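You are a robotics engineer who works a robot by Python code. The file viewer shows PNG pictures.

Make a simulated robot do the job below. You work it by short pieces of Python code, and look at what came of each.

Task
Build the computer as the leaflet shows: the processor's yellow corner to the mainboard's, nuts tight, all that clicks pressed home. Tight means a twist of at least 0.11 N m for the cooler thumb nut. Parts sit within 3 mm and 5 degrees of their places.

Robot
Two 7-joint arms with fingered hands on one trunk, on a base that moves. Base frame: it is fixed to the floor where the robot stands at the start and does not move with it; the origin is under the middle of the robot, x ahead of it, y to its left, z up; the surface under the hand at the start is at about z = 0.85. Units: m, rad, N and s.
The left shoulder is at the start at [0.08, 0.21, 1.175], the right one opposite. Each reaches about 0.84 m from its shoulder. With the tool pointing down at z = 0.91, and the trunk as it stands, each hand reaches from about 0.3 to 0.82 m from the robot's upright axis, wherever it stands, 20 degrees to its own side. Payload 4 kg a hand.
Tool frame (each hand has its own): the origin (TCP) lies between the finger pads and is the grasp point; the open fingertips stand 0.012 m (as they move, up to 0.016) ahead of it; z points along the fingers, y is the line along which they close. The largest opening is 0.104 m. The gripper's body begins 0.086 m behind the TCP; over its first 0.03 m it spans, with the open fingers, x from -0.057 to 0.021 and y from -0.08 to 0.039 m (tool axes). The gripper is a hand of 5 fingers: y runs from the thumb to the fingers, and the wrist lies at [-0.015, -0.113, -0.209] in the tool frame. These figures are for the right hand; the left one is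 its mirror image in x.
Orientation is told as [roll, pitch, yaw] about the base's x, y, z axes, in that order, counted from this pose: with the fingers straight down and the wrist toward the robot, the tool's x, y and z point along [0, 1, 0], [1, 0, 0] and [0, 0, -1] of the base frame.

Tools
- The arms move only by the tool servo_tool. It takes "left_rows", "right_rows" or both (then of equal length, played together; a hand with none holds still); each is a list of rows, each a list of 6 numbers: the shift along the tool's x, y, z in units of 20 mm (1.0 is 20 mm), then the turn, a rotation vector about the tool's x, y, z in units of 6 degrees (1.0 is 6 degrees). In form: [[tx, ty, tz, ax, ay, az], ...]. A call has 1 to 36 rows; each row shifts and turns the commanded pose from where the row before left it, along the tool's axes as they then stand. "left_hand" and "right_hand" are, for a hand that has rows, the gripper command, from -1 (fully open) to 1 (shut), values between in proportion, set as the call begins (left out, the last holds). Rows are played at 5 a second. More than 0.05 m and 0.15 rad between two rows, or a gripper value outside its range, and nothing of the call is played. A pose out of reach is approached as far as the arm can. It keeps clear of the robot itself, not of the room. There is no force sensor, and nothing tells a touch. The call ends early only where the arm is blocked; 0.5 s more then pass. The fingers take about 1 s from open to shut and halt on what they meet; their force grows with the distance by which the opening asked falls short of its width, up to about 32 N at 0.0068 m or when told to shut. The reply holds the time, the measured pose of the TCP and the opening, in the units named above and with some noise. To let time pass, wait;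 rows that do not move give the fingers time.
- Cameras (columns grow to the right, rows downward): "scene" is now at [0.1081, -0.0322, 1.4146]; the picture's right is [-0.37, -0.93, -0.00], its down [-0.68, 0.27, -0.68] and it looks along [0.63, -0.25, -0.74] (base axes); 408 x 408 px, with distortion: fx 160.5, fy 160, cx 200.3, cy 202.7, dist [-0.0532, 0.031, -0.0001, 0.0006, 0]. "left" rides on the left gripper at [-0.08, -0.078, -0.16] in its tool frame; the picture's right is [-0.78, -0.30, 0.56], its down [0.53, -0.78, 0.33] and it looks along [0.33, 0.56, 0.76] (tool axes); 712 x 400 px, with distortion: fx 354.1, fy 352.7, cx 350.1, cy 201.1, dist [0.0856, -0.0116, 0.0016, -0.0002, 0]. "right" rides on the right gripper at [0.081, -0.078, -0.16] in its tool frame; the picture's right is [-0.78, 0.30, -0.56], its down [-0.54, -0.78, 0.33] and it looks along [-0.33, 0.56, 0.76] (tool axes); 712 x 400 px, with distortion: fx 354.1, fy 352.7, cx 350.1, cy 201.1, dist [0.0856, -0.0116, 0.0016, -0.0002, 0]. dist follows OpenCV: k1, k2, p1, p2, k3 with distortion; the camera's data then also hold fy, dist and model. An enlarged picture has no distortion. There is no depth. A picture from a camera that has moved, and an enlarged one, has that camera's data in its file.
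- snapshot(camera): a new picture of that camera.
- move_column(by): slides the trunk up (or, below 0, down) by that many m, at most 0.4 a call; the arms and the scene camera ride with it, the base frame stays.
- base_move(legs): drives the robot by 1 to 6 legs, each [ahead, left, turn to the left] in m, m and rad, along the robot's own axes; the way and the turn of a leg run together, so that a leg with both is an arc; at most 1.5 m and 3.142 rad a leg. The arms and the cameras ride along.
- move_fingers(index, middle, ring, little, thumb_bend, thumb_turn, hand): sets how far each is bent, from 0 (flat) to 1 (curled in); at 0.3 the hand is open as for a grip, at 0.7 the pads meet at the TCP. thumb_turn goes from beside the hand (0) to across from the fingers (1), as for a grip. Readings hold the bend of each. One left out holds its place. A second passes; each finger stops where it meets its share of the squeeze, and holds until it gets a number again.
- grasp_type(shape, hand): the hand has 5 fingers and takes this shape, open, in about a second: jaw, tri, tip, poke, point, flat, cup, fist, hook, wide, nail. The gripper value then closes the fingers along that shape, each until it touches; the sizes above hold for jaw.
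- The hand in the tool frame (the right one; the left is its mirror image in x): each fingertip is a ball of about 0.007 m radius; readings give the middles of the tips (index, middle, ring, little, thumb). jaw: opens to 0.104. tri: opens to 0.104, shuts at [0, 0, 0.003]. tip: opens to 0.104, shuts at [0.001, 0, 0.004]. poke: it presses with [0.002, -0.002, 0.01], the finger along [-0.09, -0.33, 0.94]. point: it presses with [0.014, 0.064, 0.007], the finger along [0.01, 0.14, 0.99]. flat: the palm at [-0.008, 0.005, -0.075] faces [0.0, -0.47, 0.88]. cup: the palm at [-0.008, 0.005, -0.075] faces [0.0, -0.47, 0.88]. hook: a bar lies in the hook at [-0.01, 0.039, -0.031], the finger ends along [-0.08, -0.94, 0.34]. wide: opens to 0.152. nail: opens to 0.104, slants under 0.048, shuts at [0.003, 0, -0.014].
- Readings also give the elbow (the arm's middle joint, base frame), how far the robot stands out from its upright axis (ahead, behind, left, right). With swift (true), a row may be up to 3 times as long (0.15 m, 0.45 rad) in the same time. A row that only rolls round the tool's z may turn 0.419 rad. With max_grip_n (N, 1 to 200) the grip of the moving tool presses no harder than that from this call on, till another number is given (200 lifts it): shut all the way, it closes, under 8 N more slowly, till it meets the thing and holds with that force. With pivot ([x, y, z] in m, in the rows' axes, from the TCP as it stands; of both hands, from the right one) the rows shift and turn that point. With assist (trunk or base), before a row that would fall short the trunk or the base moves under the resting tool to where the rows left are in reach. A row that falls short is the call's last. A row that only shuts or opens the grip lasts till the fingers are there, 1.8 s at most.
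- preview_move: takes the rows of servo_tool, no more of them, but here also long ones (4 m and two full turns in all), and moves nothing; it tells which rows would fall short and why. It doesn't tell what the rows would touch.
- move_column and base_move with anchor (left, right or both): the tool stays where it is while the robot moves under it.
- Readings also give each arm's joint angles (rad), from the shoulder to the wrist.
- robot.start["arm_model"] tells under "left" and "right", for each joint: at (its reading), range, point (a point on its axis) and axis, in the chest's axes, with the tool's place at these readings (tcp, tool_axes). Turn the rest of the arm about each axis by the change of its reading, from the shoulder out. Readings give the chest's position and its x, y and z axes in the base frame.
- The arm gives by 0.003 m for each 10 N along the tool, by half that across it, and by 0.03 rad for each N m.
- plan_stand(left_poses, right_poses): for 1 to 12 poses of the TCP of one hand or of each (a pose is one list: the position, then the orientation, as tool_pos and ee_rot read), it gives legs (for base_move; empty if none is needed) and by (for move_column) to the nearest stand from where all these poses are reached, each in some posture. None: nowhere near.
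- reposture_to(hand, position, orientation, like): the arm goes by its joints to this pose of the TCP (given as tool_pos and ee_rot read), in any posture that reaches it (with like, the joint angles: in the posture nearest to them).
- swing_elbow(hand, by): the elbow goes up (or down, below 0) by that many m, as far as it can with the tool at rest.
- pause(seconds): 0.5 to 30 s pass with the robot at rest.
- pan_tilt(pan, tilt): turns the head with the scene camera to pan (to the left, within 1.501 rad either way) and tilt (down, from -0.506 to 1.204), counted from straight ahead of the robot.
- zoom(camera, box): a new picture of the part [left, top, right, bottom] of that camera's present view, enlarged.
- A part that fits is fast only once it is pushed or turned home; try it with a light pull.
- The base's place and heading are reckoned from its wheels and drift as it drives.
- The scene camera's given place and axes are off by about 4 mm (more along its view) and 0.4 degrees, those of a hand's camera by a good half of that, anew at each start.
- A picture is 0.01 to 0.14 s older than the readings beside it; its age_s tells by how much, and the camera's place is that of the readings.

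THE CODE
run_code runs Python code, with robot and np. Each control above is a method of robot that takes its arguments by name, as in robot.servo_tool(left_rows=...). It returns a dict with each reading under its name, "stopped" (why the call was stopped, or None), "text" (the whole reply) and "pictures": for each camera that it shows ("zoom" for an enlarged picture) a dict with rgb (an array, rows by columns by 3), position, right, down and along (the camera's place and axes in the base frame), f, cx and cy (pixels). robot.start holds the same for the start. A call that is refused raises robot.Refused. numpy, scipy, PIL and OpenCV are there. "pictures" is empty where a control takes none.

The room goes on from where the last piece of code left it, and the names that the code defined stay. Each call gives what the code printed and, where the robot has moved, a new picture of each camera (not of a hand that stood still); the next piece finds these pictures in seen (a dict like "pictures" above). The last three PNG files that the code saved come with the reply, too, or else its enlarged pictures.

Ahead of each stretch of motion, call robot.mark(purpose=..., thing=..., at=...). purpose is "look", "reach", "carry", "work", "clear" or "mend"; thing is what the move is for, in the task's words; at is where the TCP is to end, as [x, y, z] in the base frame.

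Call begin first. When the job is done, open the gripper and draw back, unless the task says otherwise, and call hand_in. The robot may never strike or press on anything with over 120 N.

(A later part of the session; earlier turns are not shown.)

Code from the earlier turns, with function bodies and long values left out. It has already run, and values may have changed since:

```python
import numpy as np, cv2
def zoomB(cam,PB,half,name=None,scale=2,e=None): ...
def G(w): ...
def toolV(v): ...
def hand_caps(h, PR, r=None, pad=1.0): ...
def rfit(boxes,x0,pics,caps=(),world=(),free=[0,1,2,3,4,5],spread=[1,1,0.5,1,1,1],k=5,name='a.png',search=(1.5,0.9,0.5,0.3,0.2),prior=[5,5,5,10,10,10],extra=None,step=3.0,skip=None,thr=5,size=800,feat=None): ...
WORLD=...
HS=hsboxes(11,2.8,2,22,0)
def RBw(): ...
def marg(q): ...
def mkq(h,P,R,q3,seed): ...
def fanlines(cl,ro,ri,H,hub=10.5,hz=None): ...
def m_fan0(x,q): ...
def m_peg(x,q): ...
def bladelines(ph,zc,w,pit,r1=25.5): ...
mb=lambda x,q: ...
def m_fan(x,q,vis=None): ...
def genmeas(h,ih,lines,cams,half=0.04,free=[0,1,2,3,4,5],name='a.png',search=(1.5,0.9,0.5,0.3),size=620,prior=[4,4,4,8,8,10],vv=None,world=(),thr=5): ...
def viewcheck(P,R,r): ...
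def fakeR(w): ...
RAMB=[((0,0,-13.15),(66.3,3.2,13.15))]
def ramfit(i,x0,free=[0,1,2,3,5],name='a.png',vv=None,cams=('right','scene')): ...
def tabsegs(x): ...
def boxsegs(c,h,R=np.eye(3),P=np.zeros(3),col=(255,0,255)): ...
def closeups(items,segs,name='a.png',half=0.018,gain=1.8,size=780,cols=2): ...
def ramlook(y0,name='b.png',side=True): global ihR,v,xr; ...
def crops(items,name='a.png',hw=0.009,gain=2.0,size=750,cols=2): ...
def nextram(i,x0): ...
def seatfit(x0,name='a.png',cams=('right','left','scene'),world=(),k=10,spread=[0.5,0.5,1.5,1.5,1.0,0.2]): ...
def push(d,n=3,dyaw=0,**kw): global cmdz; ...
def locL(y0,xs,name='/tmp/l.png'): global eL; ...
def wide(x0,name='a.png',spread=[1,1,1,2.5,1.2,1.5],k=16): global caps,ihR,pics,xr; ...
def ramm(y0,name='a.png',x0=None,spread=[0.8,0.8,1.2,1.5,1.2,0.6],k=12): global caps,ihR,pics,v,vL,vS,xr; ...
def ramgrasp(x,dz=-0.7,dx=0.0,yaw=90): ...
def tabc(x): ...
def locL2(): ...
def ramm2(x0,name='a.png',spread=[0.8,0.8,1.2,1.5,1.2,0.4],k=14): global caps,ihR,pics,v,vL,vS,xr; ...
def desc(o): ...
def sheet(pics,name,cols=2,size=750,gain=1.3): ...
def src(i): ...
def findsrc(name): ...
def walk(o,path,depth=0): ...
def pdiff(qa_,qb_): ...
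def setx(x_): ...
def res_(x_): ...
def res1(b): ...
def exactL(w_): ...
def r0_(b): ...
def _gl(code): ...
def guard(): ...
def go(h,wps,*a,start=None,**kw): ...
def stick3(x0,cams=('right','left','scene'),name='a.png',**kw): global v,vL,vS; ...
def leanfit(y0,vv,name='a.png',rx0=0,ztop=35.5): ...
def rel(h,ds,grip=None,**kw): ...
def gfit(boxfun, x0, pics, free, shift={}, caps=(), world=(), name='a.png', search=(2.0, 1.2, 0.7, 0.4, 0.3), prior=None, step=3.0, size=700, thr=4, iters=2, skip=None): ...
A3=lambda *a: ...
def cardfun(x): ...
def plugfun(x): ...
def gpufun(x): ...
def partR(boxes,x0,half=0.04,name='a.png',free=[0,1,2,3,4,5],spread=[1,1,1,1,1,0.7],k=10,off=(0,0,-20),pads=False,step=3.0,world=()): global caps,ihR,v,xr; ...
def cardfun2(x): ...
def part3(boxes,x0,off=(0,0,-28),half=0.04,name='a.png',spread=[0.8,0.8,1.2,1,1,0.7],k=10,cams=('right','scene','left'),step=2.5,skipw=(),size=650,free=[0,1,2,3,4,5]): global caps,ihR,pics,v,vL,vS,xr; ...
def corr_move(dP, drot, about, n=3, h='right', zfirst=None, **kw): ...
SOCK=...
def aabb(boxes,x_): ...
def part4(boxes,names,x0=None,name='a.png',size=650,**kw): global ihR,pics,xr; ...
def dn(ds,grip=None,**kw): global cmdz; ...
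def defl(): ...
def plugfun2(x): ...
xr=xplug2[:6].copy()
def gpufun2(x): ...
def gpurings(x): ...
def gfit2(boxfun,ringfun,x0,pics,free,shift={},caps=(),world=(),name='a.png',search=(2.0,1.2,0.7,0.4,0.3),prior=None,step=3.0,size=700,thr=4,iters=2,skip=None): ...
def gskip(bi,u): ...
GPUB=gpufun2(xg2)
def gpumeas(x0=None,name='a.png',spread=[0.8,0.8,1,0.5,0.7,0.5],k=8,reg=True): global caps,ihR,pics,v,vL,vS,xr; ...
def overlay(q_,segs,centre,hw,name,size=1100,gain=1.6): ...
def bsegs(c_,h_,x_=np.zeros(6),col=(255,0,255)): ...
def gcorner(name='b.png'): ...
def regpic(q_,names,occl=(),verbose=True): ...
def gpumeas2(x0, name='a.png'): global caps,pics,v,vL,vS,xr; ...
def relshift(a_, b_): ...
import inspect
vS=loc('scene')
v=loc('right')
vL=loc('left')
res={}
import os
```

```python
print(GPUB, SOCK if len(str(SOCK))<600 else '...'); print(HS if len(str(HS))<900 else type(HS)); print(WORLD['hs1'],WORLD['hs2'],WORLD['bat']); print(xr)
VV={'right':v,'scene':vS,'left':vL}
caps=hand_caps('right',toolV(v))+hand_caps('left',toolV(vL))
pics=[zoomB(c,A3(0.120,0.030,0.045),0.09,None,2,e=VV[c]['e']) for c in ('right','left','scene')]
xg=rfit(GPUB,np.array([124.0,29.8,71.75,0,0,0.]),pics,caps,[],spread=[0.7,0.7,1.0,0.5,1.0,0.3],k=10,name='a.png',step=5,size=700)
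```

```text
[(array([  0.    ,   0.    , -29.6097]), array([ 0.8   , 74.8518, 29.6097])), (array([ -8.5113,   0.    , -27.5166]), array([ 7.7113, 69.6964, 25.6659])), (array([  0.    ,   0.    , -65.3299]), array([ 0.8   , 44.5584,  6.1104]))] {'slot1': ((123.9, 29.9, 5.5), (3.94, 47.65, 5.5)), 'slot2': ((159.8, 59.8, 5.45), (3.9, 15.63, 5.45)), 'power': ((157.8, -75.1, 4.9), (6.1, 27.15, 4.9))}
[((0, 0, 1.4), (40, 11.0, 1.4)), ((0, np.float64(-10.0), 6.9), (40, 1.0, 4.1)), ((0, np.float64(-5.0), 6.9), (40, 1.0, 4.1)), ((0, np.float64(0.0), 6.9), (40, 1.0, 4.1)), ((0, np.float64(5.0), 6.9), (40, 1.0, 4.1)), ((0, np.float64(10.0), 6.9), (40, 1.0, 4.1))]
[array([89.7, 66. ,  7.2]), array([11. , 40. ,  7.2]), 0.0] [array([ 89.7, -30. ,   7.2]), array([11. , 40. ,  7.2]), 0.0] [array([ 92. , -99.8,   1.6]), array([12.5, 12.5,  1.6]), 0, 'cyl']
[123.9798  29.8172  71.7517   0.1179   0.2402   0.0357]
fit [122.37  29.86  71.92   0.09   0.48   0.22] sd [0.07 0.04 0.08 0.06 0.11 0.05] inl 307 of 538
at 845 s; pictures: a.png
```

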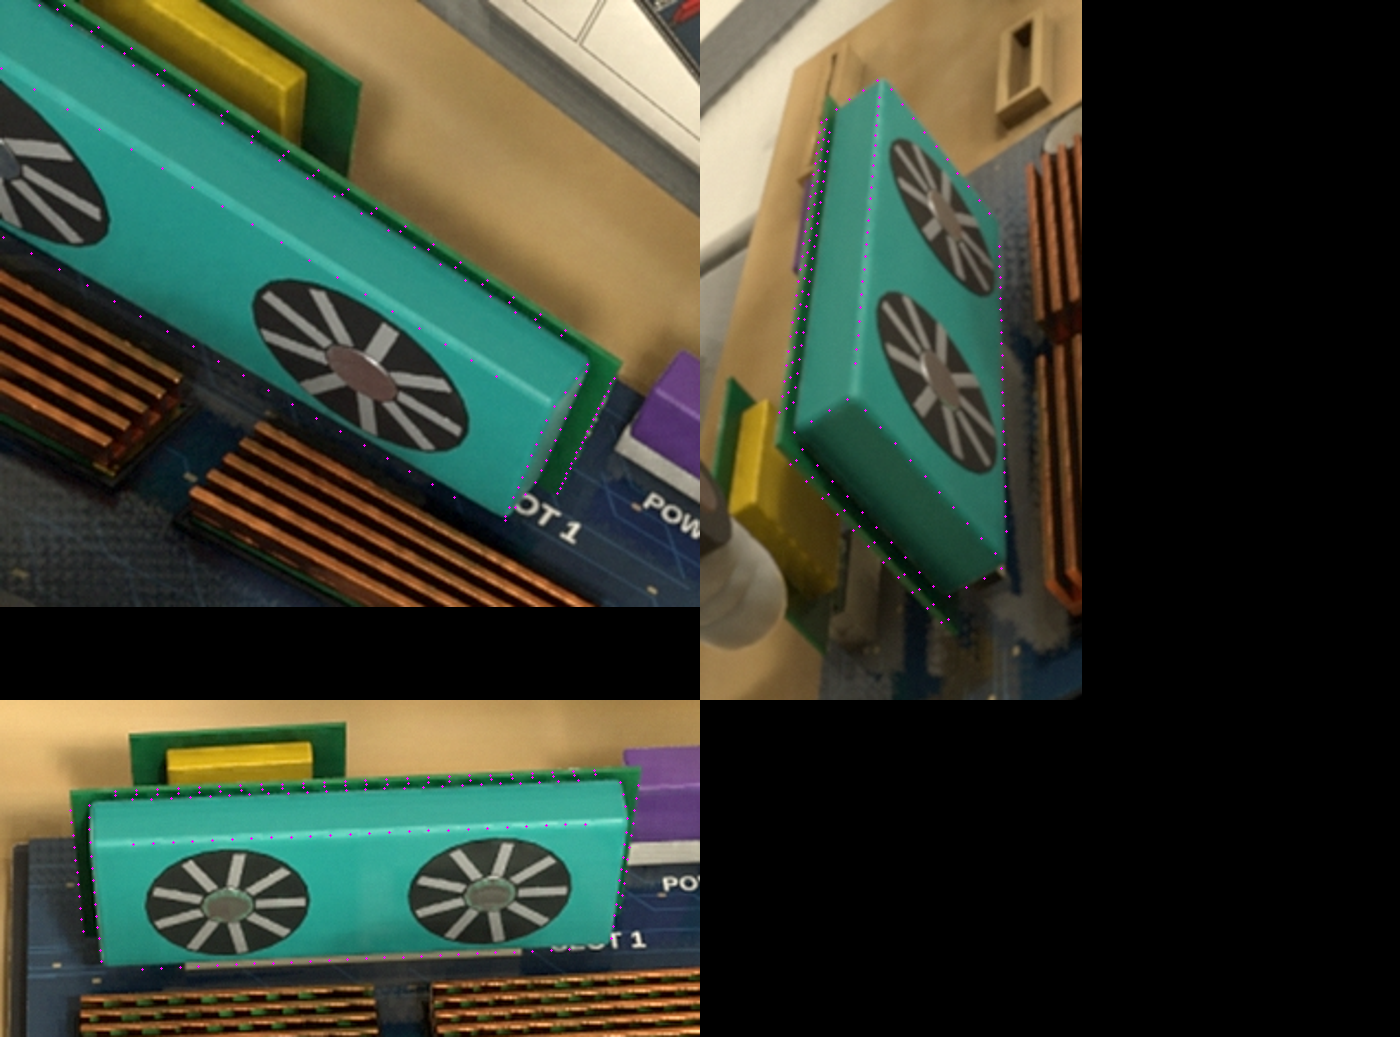

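```python
HSb=[((c[1],c[0],c[2]),(h[1],h[0],h[2])) for c,h in HS]
for y0,nm,cams in ((-30,'a.png',('right','scene')),(66,'b.png',('right','scene'))):
    pics=[zoomB(c,A3(0.090,y0*1e-3,0.009),0.05,None,2,e=VV[c]['e']) for c in cams]
    wl=[(b[0],b[1]) for k_,b in WORLD.items() if k_.startswith('seat')]
    print(y0,end=' ')
    x_=rfit(HSb,np.array([89.7,y0,3.4,0,0,0.]),pics,caps,wl,free=[0,1,5],spread=[1.0,1.0,0,0,0,0.7],k=10,name=nm,step=4,size=700)
```

```text
-30 fit [ 89.91 -30.11   3.4    0.     0.     0.52] sd [0.01 0.02 0.03] inl 550 of 671
66 fit [89.79 66.14  3.4   0.    0.    0.27] sd [0.02 0.04 0.05] inl 314 of 606
at 845 s; pictures: a.png, b.png
```

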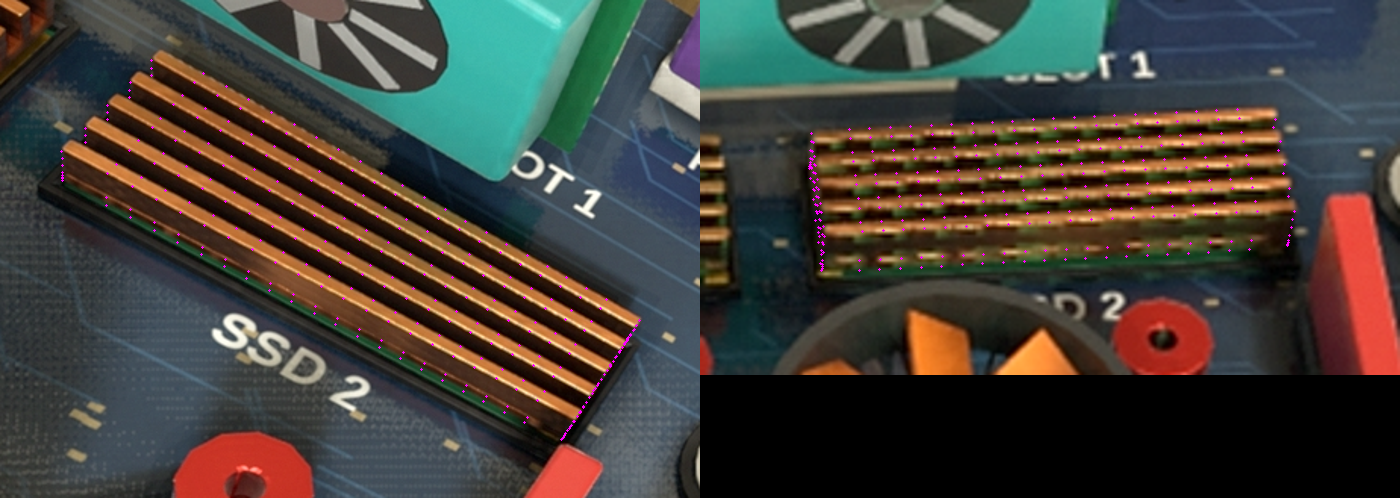

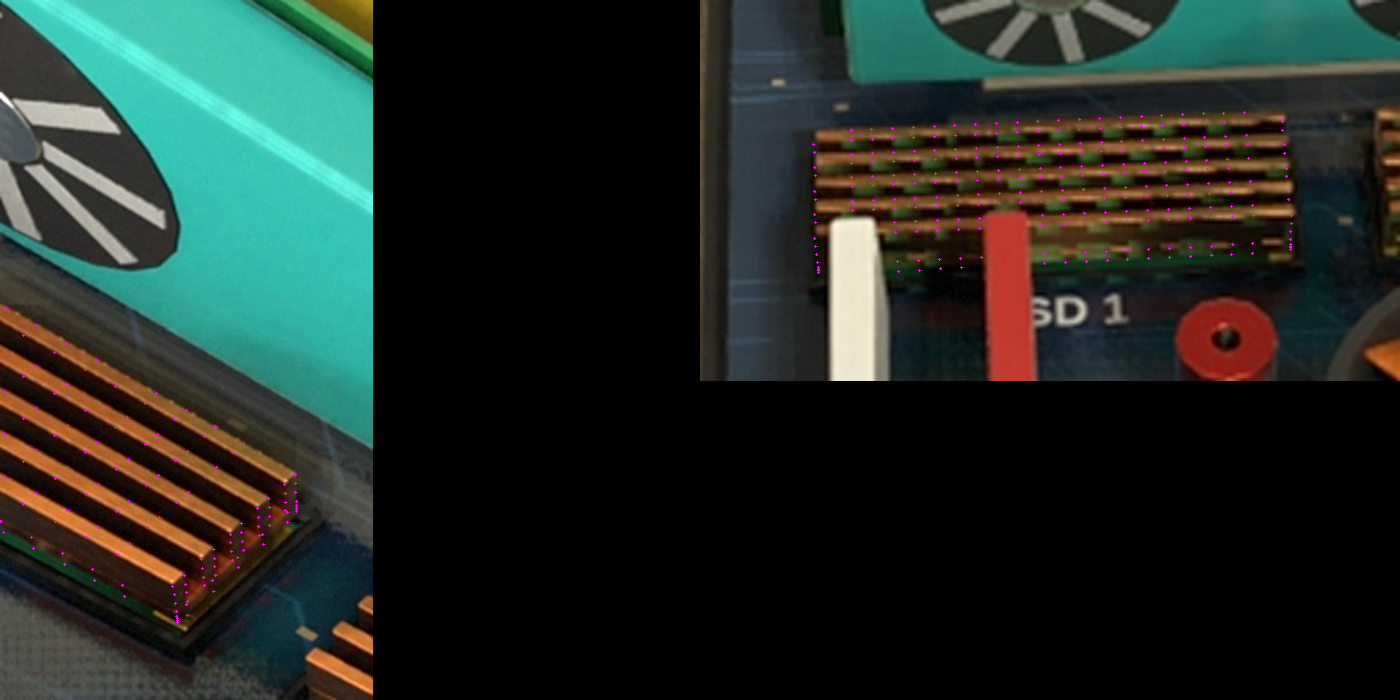

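Request:
hand_in()

```text
Handed in.
```

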